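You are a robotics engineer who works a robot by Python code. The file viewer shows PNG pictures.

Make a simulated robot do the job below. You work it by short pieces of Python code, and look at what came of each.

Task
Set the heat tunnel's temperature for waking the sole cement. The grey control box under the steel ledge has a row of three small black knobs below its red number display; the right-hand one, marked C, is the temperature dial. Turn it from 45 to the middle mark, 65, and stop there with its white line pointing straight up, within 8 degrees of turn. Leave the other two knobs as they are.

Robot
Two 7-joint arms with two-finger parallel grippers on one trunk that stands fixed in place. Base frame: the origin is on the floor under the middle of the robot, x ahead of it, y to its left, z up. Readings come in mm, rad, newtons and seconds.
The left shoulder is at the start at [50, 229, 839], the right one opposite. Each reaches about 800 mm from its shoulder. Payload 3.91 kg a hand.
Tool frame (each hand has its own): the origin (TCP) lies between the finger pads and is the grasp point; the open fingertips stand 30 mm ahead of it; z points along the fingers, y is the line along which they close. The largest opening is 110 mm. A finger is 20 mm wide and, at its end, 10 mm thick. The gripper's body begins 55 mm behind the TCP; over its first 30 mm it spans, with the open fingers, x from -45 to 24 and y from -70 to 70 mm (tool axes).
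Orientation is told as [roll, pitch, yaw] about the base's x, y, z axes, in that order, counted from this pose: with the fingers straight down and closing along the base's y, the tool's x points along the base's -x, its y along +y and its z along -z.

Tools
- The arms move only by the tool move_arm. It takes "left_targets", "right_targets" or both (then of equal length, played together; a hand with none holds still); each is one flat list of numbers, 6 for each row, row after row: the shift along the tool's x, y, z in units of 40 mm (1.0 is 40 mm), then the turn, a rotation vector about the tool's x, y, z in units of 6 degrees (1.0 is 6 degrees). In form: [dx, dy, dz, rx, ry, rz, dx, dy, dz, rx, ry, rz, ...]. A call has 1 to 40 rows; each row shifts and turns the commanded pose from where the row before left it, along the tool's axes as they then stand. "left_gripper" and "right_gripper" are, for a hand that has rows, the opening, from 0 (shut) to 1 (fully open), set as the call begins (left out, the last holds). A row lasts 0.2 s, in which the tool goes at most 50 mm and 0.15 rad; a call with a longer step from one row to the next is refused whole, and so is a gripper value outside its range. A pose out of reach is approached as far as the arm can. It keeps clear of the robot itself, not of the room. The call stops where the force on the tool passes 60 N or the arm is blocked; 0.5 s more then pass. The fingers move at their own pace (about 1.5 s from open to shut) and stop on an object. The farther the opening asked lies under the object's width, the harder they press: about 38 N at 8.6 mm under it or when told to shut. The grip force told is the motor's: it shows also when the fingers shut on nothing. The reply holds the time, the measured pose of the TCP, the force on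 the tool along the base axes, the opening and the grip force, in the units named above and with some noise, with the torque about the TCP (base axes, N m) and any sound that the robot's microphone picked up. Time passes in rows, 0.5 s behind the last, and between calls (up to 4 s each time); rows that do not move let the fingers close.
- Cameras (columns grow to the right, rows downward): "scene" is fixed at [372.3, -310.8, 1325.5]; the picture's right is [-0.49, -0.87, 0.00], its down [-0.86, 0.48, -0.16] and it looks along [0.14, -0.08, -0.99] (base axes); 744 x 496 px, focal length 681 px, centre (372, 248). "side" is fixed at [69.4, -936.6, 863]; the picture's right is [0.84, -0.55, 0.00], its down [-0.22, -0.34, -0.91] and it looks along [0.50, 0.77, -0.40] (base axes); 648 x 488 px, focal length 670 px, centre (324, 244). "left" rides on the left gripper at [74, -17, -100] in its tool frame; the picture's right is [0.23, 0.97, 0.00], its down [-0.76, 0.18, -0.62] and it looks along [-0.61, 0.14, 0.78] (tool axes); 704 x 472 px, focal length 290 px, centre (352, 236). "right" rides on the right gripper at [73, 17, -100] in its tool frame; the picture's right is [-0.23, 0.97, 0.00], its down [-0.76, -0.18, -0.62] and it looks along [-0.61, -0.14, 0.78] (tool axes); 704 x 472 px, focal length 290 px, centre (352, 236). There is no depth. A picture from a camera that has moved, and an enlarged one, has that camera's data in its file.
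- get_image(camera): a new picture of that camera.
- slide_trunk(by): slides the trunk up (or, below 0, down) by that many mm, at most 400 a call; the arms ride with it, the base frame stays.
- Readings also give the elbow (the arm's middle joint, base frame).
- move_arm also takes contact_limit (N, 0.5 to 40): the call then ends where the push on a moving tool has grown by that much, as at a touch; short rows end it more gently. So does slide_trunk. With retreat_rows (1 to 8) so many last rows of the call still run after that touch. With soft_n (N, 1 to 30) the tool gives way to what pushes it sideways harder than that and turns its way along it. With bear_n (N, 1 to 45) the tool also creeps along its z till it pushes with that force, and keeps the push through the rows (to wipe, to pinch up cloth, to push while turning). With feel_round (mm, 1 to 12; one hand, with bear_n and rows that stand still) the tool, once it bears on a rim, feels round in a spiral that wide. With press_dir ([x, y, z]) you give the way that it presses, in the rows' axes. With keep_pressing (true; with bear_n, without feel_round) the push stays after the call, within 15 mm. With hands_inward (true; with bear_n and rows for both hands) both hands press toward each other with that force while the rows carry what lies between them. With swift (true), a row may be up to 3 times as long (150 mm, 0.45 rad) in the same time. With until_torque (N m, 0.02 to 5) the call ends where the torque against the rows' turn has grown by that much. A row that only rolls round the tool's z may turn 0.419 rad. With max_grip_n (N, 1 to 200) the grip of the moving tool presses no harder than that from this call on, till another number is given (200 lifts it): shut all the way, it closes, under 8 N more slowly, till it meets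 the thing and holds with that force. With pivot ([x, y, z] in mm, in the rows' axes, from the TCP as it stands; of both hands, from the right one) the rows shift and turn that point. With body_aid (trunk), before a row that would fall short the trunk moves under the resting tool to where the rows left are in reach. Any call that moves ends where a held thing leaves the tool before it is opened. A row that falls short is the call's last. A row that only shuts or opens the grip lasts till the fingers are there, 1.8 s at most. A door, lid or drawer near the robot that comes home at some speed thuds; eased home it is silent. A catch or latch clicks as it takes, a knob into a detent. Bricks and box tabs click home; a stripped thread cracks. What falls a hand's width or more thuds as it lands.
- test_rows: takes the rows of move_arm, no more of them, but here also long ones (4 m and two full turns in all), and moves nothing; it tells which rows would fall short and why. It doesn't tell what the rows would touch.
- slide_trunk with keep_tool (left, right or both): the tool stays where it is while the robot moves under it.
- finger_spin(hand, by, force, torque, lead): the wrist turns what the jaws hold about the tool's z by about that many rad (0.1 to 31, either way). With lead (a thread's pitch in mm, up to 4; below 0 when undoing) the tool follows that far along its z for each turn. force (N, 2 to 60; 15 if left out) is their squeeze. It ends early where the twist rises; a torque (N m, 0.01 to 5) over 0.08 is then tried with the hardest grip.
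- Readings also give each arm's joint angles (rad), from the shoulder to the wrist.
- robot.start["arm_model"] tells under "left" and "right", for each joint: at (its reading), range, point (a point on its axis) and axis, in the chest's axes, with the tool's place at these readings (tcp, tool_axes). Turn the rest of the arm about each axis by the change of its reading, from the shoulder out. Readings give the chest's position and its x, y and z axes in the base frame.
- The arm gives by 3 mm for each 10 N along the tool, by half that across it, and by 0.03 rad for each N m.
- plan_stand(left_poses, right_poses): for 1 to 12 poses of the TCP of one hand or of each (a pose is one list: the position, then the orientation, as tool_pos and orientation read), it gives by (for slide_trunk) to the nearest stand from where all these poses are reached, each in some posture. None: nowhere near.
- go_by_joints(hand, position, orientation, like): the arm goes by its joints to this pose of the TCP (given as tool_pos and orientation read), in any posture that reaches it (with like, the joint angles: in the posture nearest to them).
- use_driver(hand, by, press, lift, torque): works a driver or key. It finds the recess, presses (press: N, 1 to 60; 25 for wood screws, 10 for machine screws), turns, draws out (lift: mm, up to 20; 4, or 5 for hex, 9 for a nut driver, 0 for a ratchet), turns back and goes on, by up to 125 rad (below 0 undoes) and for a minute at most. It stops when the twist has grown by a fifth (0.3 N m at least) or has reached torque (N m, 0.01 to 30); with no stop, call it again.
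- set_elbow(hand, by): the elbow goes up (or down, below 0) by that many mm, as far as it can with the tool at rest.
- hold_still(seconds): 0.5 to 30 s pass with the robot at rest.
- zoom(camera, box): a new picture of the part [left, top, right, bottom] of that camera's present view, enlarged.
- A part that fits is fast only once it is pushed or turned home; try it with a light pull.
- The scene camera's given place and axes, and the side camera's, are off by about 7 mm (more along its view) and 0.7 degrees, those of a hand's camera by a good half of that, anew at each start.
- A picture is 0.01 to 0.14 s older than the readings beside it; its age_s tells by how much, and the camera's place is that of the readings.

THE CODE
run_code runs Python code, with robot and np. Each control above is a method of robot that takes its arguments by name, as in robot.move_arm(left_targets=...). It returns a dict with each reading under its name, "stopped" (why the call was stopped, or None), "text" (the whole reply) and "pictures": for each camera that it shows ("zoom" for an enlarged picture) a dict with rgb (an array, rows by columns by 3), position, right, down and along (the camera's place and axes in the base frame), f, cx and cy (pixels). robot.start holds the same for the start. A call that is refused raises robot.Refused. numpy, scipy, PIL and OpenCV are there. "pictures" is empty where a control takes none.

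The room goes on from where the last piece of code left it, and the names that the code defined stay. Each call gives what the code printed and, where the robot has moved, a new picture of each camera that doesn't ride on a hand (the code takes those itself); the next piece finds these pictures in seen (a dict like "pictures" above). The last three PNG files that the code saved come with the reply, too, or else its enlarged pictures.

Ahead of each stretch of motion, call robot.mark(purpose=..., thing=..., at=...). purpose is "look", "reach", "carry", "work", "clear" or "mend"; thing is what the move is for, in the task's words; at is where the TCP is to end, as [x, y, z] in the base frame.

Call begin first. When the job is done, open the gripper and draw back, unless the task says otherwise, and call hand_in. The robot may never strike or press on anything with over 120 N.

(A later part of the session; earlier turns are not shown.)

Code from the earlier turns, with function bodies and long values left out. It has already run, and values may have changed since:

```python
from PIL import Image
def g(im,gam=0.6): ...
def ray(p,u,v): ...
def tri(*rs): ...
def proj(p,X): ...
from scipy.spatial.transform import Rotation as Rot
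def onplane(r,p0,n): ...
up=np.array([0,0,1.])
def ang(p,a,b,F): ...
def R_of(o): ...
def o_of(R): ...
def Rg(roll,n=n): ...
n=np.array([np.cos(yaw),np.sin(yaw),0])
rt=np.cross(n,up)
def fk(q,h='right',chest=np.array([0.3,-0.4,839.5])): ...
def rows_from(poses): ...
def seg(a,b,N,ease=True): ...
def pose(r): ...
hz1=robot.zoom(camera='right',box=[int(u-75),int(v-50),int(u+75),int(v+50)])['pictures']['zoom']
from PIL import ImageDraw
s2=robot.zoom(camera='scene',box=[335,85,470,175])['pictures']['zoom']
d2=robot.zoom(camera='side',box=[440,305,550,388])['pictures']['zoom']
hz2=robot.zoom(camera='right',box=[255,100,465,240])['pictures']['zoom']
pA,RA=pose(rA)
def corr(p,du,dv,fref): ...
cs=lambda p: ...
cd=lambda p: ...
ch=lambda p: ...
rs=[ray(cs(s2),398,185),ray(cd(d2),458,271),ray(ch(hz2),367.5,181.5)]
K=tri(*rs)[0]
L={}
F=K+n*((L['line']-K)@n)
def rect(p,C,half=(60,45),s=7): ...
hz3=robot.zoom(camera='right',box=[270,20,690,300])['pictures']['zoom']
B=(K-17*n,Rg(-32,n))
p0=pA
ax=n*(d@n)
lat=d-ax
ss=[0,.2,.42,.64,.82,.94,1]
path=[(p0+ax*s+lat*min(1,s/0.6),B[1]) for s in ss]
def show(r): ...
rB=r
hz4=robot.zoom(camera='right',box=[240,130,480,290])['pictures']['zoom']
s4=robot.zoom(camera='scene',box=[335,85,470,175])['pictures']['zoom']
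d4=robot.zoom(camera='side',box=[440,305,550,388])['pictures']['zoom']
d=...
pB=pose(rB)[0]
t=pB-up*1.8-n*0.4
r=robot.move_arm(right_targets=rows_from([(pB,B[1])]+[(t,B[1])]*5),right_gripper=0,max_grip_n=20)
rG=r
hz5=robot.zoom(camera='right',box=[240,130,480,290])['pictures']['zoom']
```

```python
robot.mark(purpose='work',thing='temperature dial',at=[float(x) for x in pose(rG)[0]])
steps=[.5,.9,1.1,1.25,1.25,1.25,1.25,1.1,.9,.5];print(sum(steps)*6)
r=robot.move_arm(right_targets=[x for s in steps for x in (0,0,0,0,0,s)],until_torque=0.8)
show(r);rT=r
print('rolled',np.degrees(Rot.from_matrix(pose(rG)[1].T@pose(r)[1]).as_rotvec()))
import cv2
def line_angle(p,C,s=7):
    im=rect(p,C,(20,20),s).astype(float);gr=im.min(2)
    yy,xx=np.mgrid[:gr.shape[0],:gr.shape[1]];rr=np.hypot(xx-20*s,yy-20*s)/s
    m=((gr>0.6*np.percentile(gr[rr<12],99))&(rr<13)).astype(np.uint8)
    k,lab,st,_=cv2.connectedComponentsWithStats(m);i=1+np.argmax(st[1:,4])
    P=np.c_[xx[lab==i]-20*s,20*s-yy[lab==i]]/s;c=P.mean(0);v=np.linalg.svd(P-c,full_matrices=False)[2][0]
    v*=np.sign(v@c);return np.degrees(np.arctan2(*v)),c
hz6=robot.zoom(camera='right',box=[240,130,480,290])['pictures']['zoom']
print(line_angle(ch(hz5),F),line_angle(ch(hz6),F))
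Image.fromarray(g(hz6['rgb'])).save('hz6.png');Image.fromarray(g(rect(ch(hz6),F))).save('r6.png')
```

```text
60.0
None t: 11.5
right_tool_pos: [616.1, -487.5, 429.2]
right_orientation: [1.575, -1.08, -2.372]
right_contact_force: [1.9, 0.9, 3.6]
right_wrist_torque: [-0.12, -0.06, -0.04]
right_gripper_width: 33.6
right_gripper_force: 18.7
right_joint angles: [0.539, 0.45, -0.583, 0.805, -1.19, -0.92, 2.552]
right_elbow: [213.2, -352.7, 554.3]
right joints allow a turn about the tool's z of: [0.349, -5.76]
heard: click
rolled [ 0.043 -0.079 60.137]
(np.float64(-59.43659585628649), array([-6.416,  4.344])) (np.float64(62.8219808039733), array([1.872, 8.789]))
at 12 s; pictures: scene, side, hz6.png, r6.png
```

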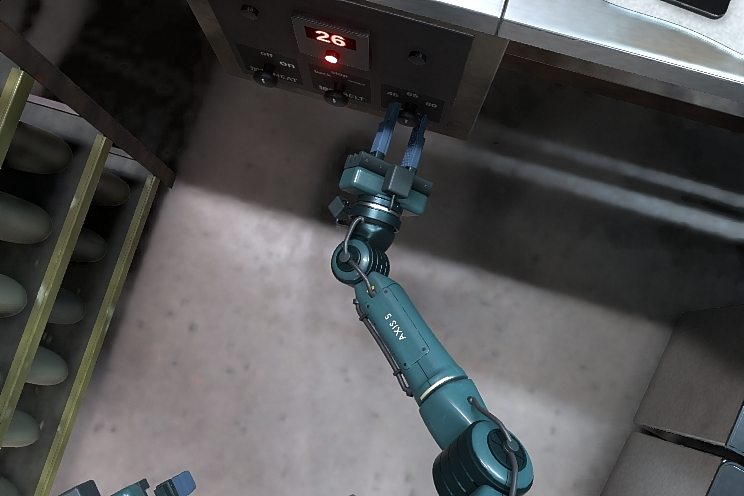

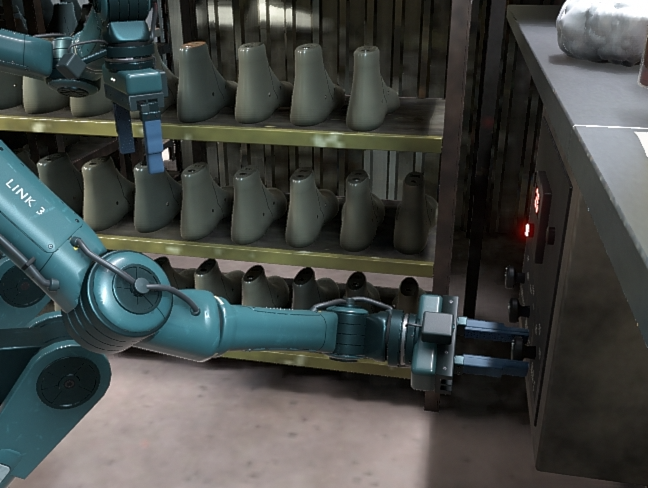

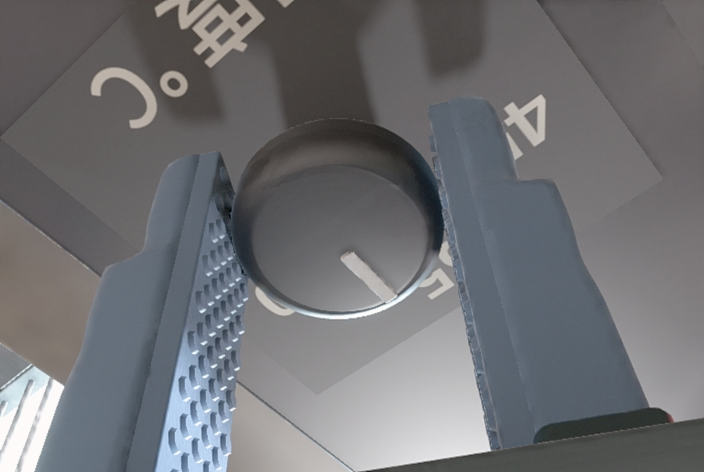

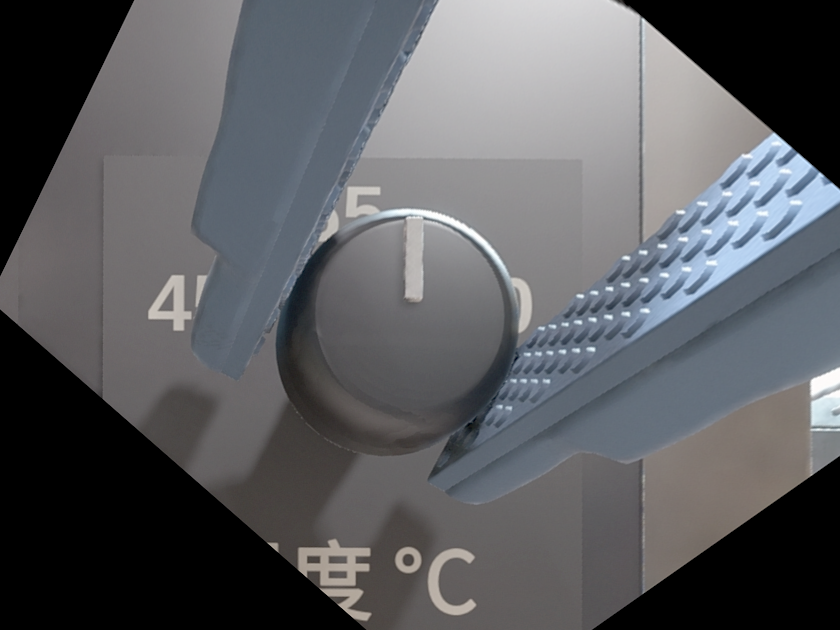

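```python
print('by line ends',ang(ch(hz6),(346,256),(391,301),F))
robot.mark(purpose='clear',thing='temperature dial',at=[float(x) for x in pose(rT)[0]-n*120])
rows=[0]*18+[x for s in(-.25,-.5,-.7,-.7,-.55,-.3) for x in(0,0,s,0,0,0)]
r=robot.move_arm(right_targets=rows,right_gripper=0.7);show(r)
h7=robot.get_image(camera='right')['pictures']['right'];u,v=proj(h7,F)
hz7=robot.zoom(camera='right',box=[int(u-75),int(v-50),int(u+75),int(v+50)])['pictures']['zoom']
Image.fromarray(g(rect(ch(hz7),F),0.8)).save('r7.png')
Image.fromarray(g(rect(ch(h7),F-rt*95,(150,60),4))).save('r8.png')
z9=robot.zoom(camera='scene',box=[220,0,480,160])['pictures']['zoom'];Image.fromarray(g(z9['rgb'])).save('z9.png')
print(line_angle(ch(hz7),F))
```

```text
by line ends (np.float64(1.4125217633519809), np.float64(11.7523174900011))
None t: 14.9
right_tool_pos: [532.8, -402.3, 428.4]
right_orientation: [1.571, -1.082, -2.363]
right_contact_force: [1.0, -0.9, 0.6]
right_wrist_torque: [0.04, -0.02, 0.02]
right_gripper_width: 76.4
right_gripper_force: 0.1
right_joint angles: [0.229, 0.487, -0.579, 1.337, -1.129, -1.189, 2.342]
right_elbow: [130.7, -363.1, 522.7]
right joints allow a turn about the tool's z of: [0.698, -6.109]
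(np.float64(0.7704029914482305), array([-1.294,  7.018]))
at 15 s; pictures: scene, side, r7.png, r8.png, z9.png
```

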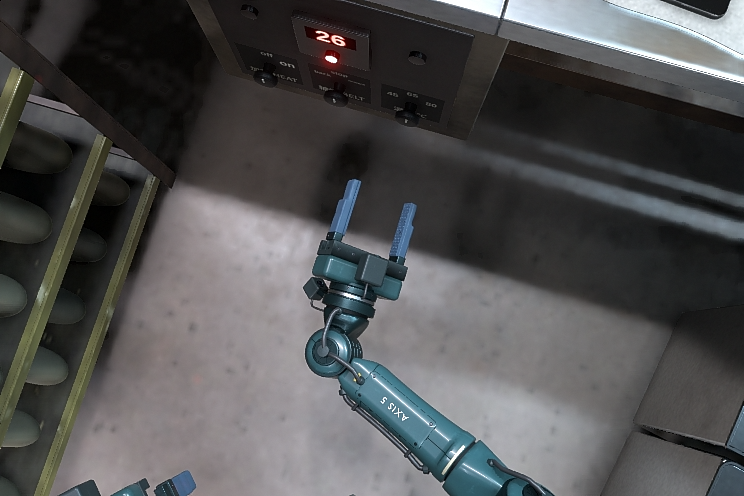

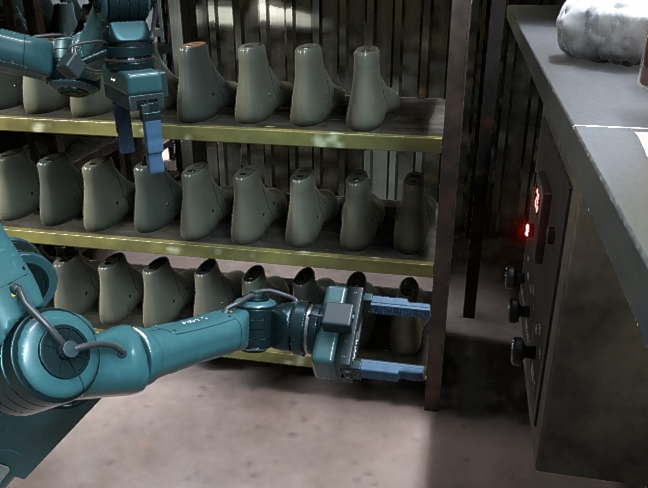

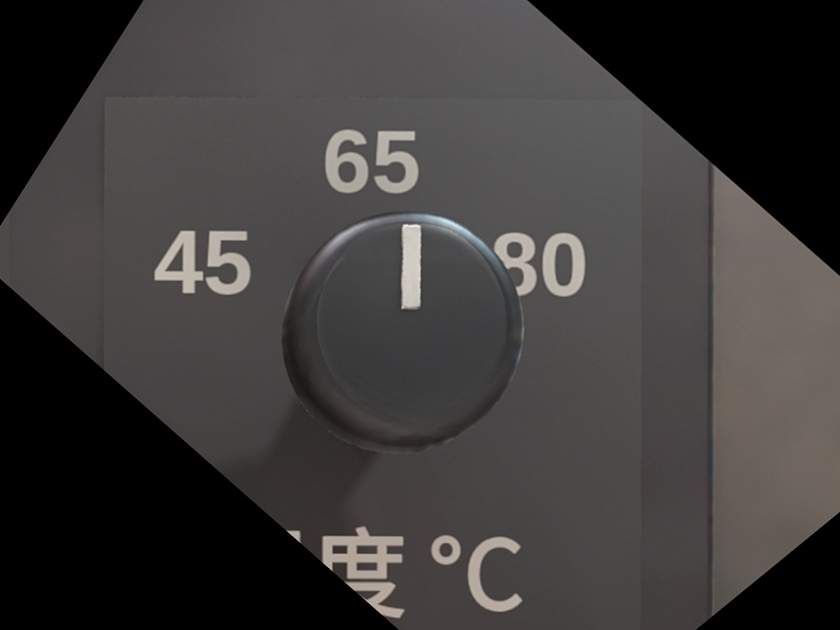

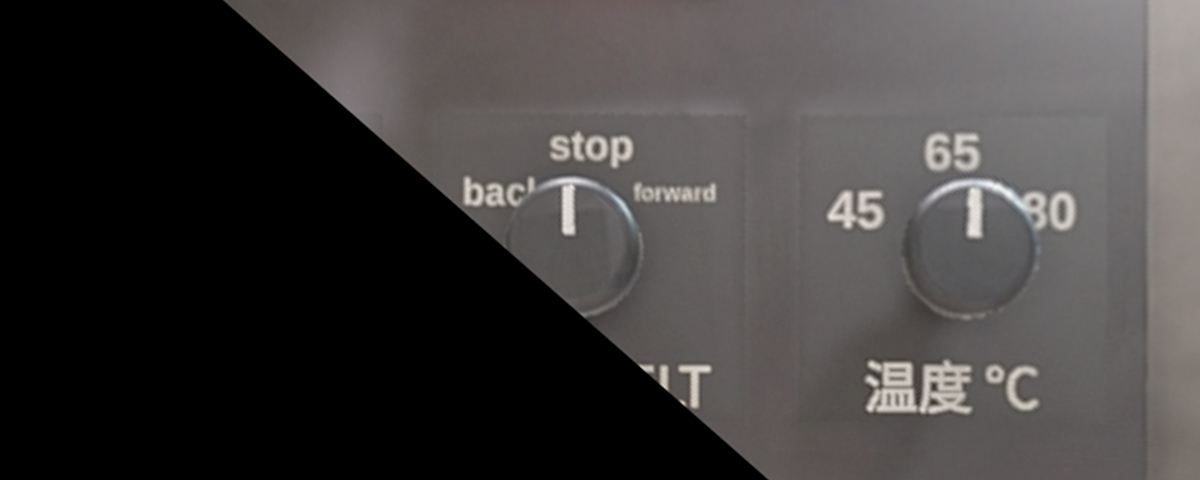

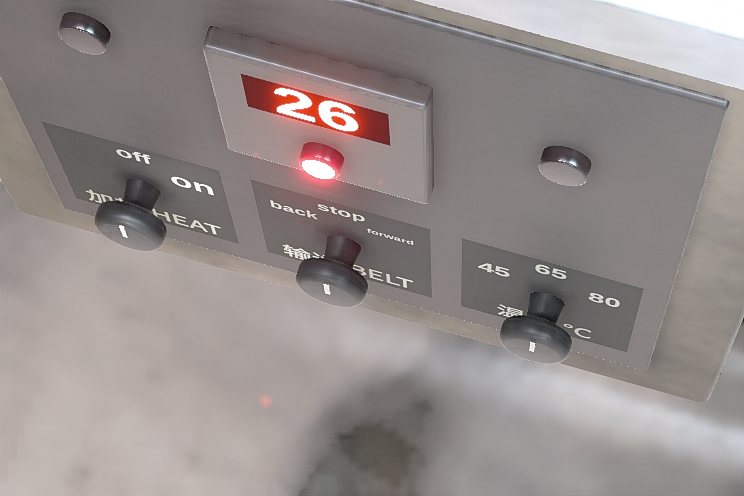

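Request:
hand_in()

```text
Handed in.
```

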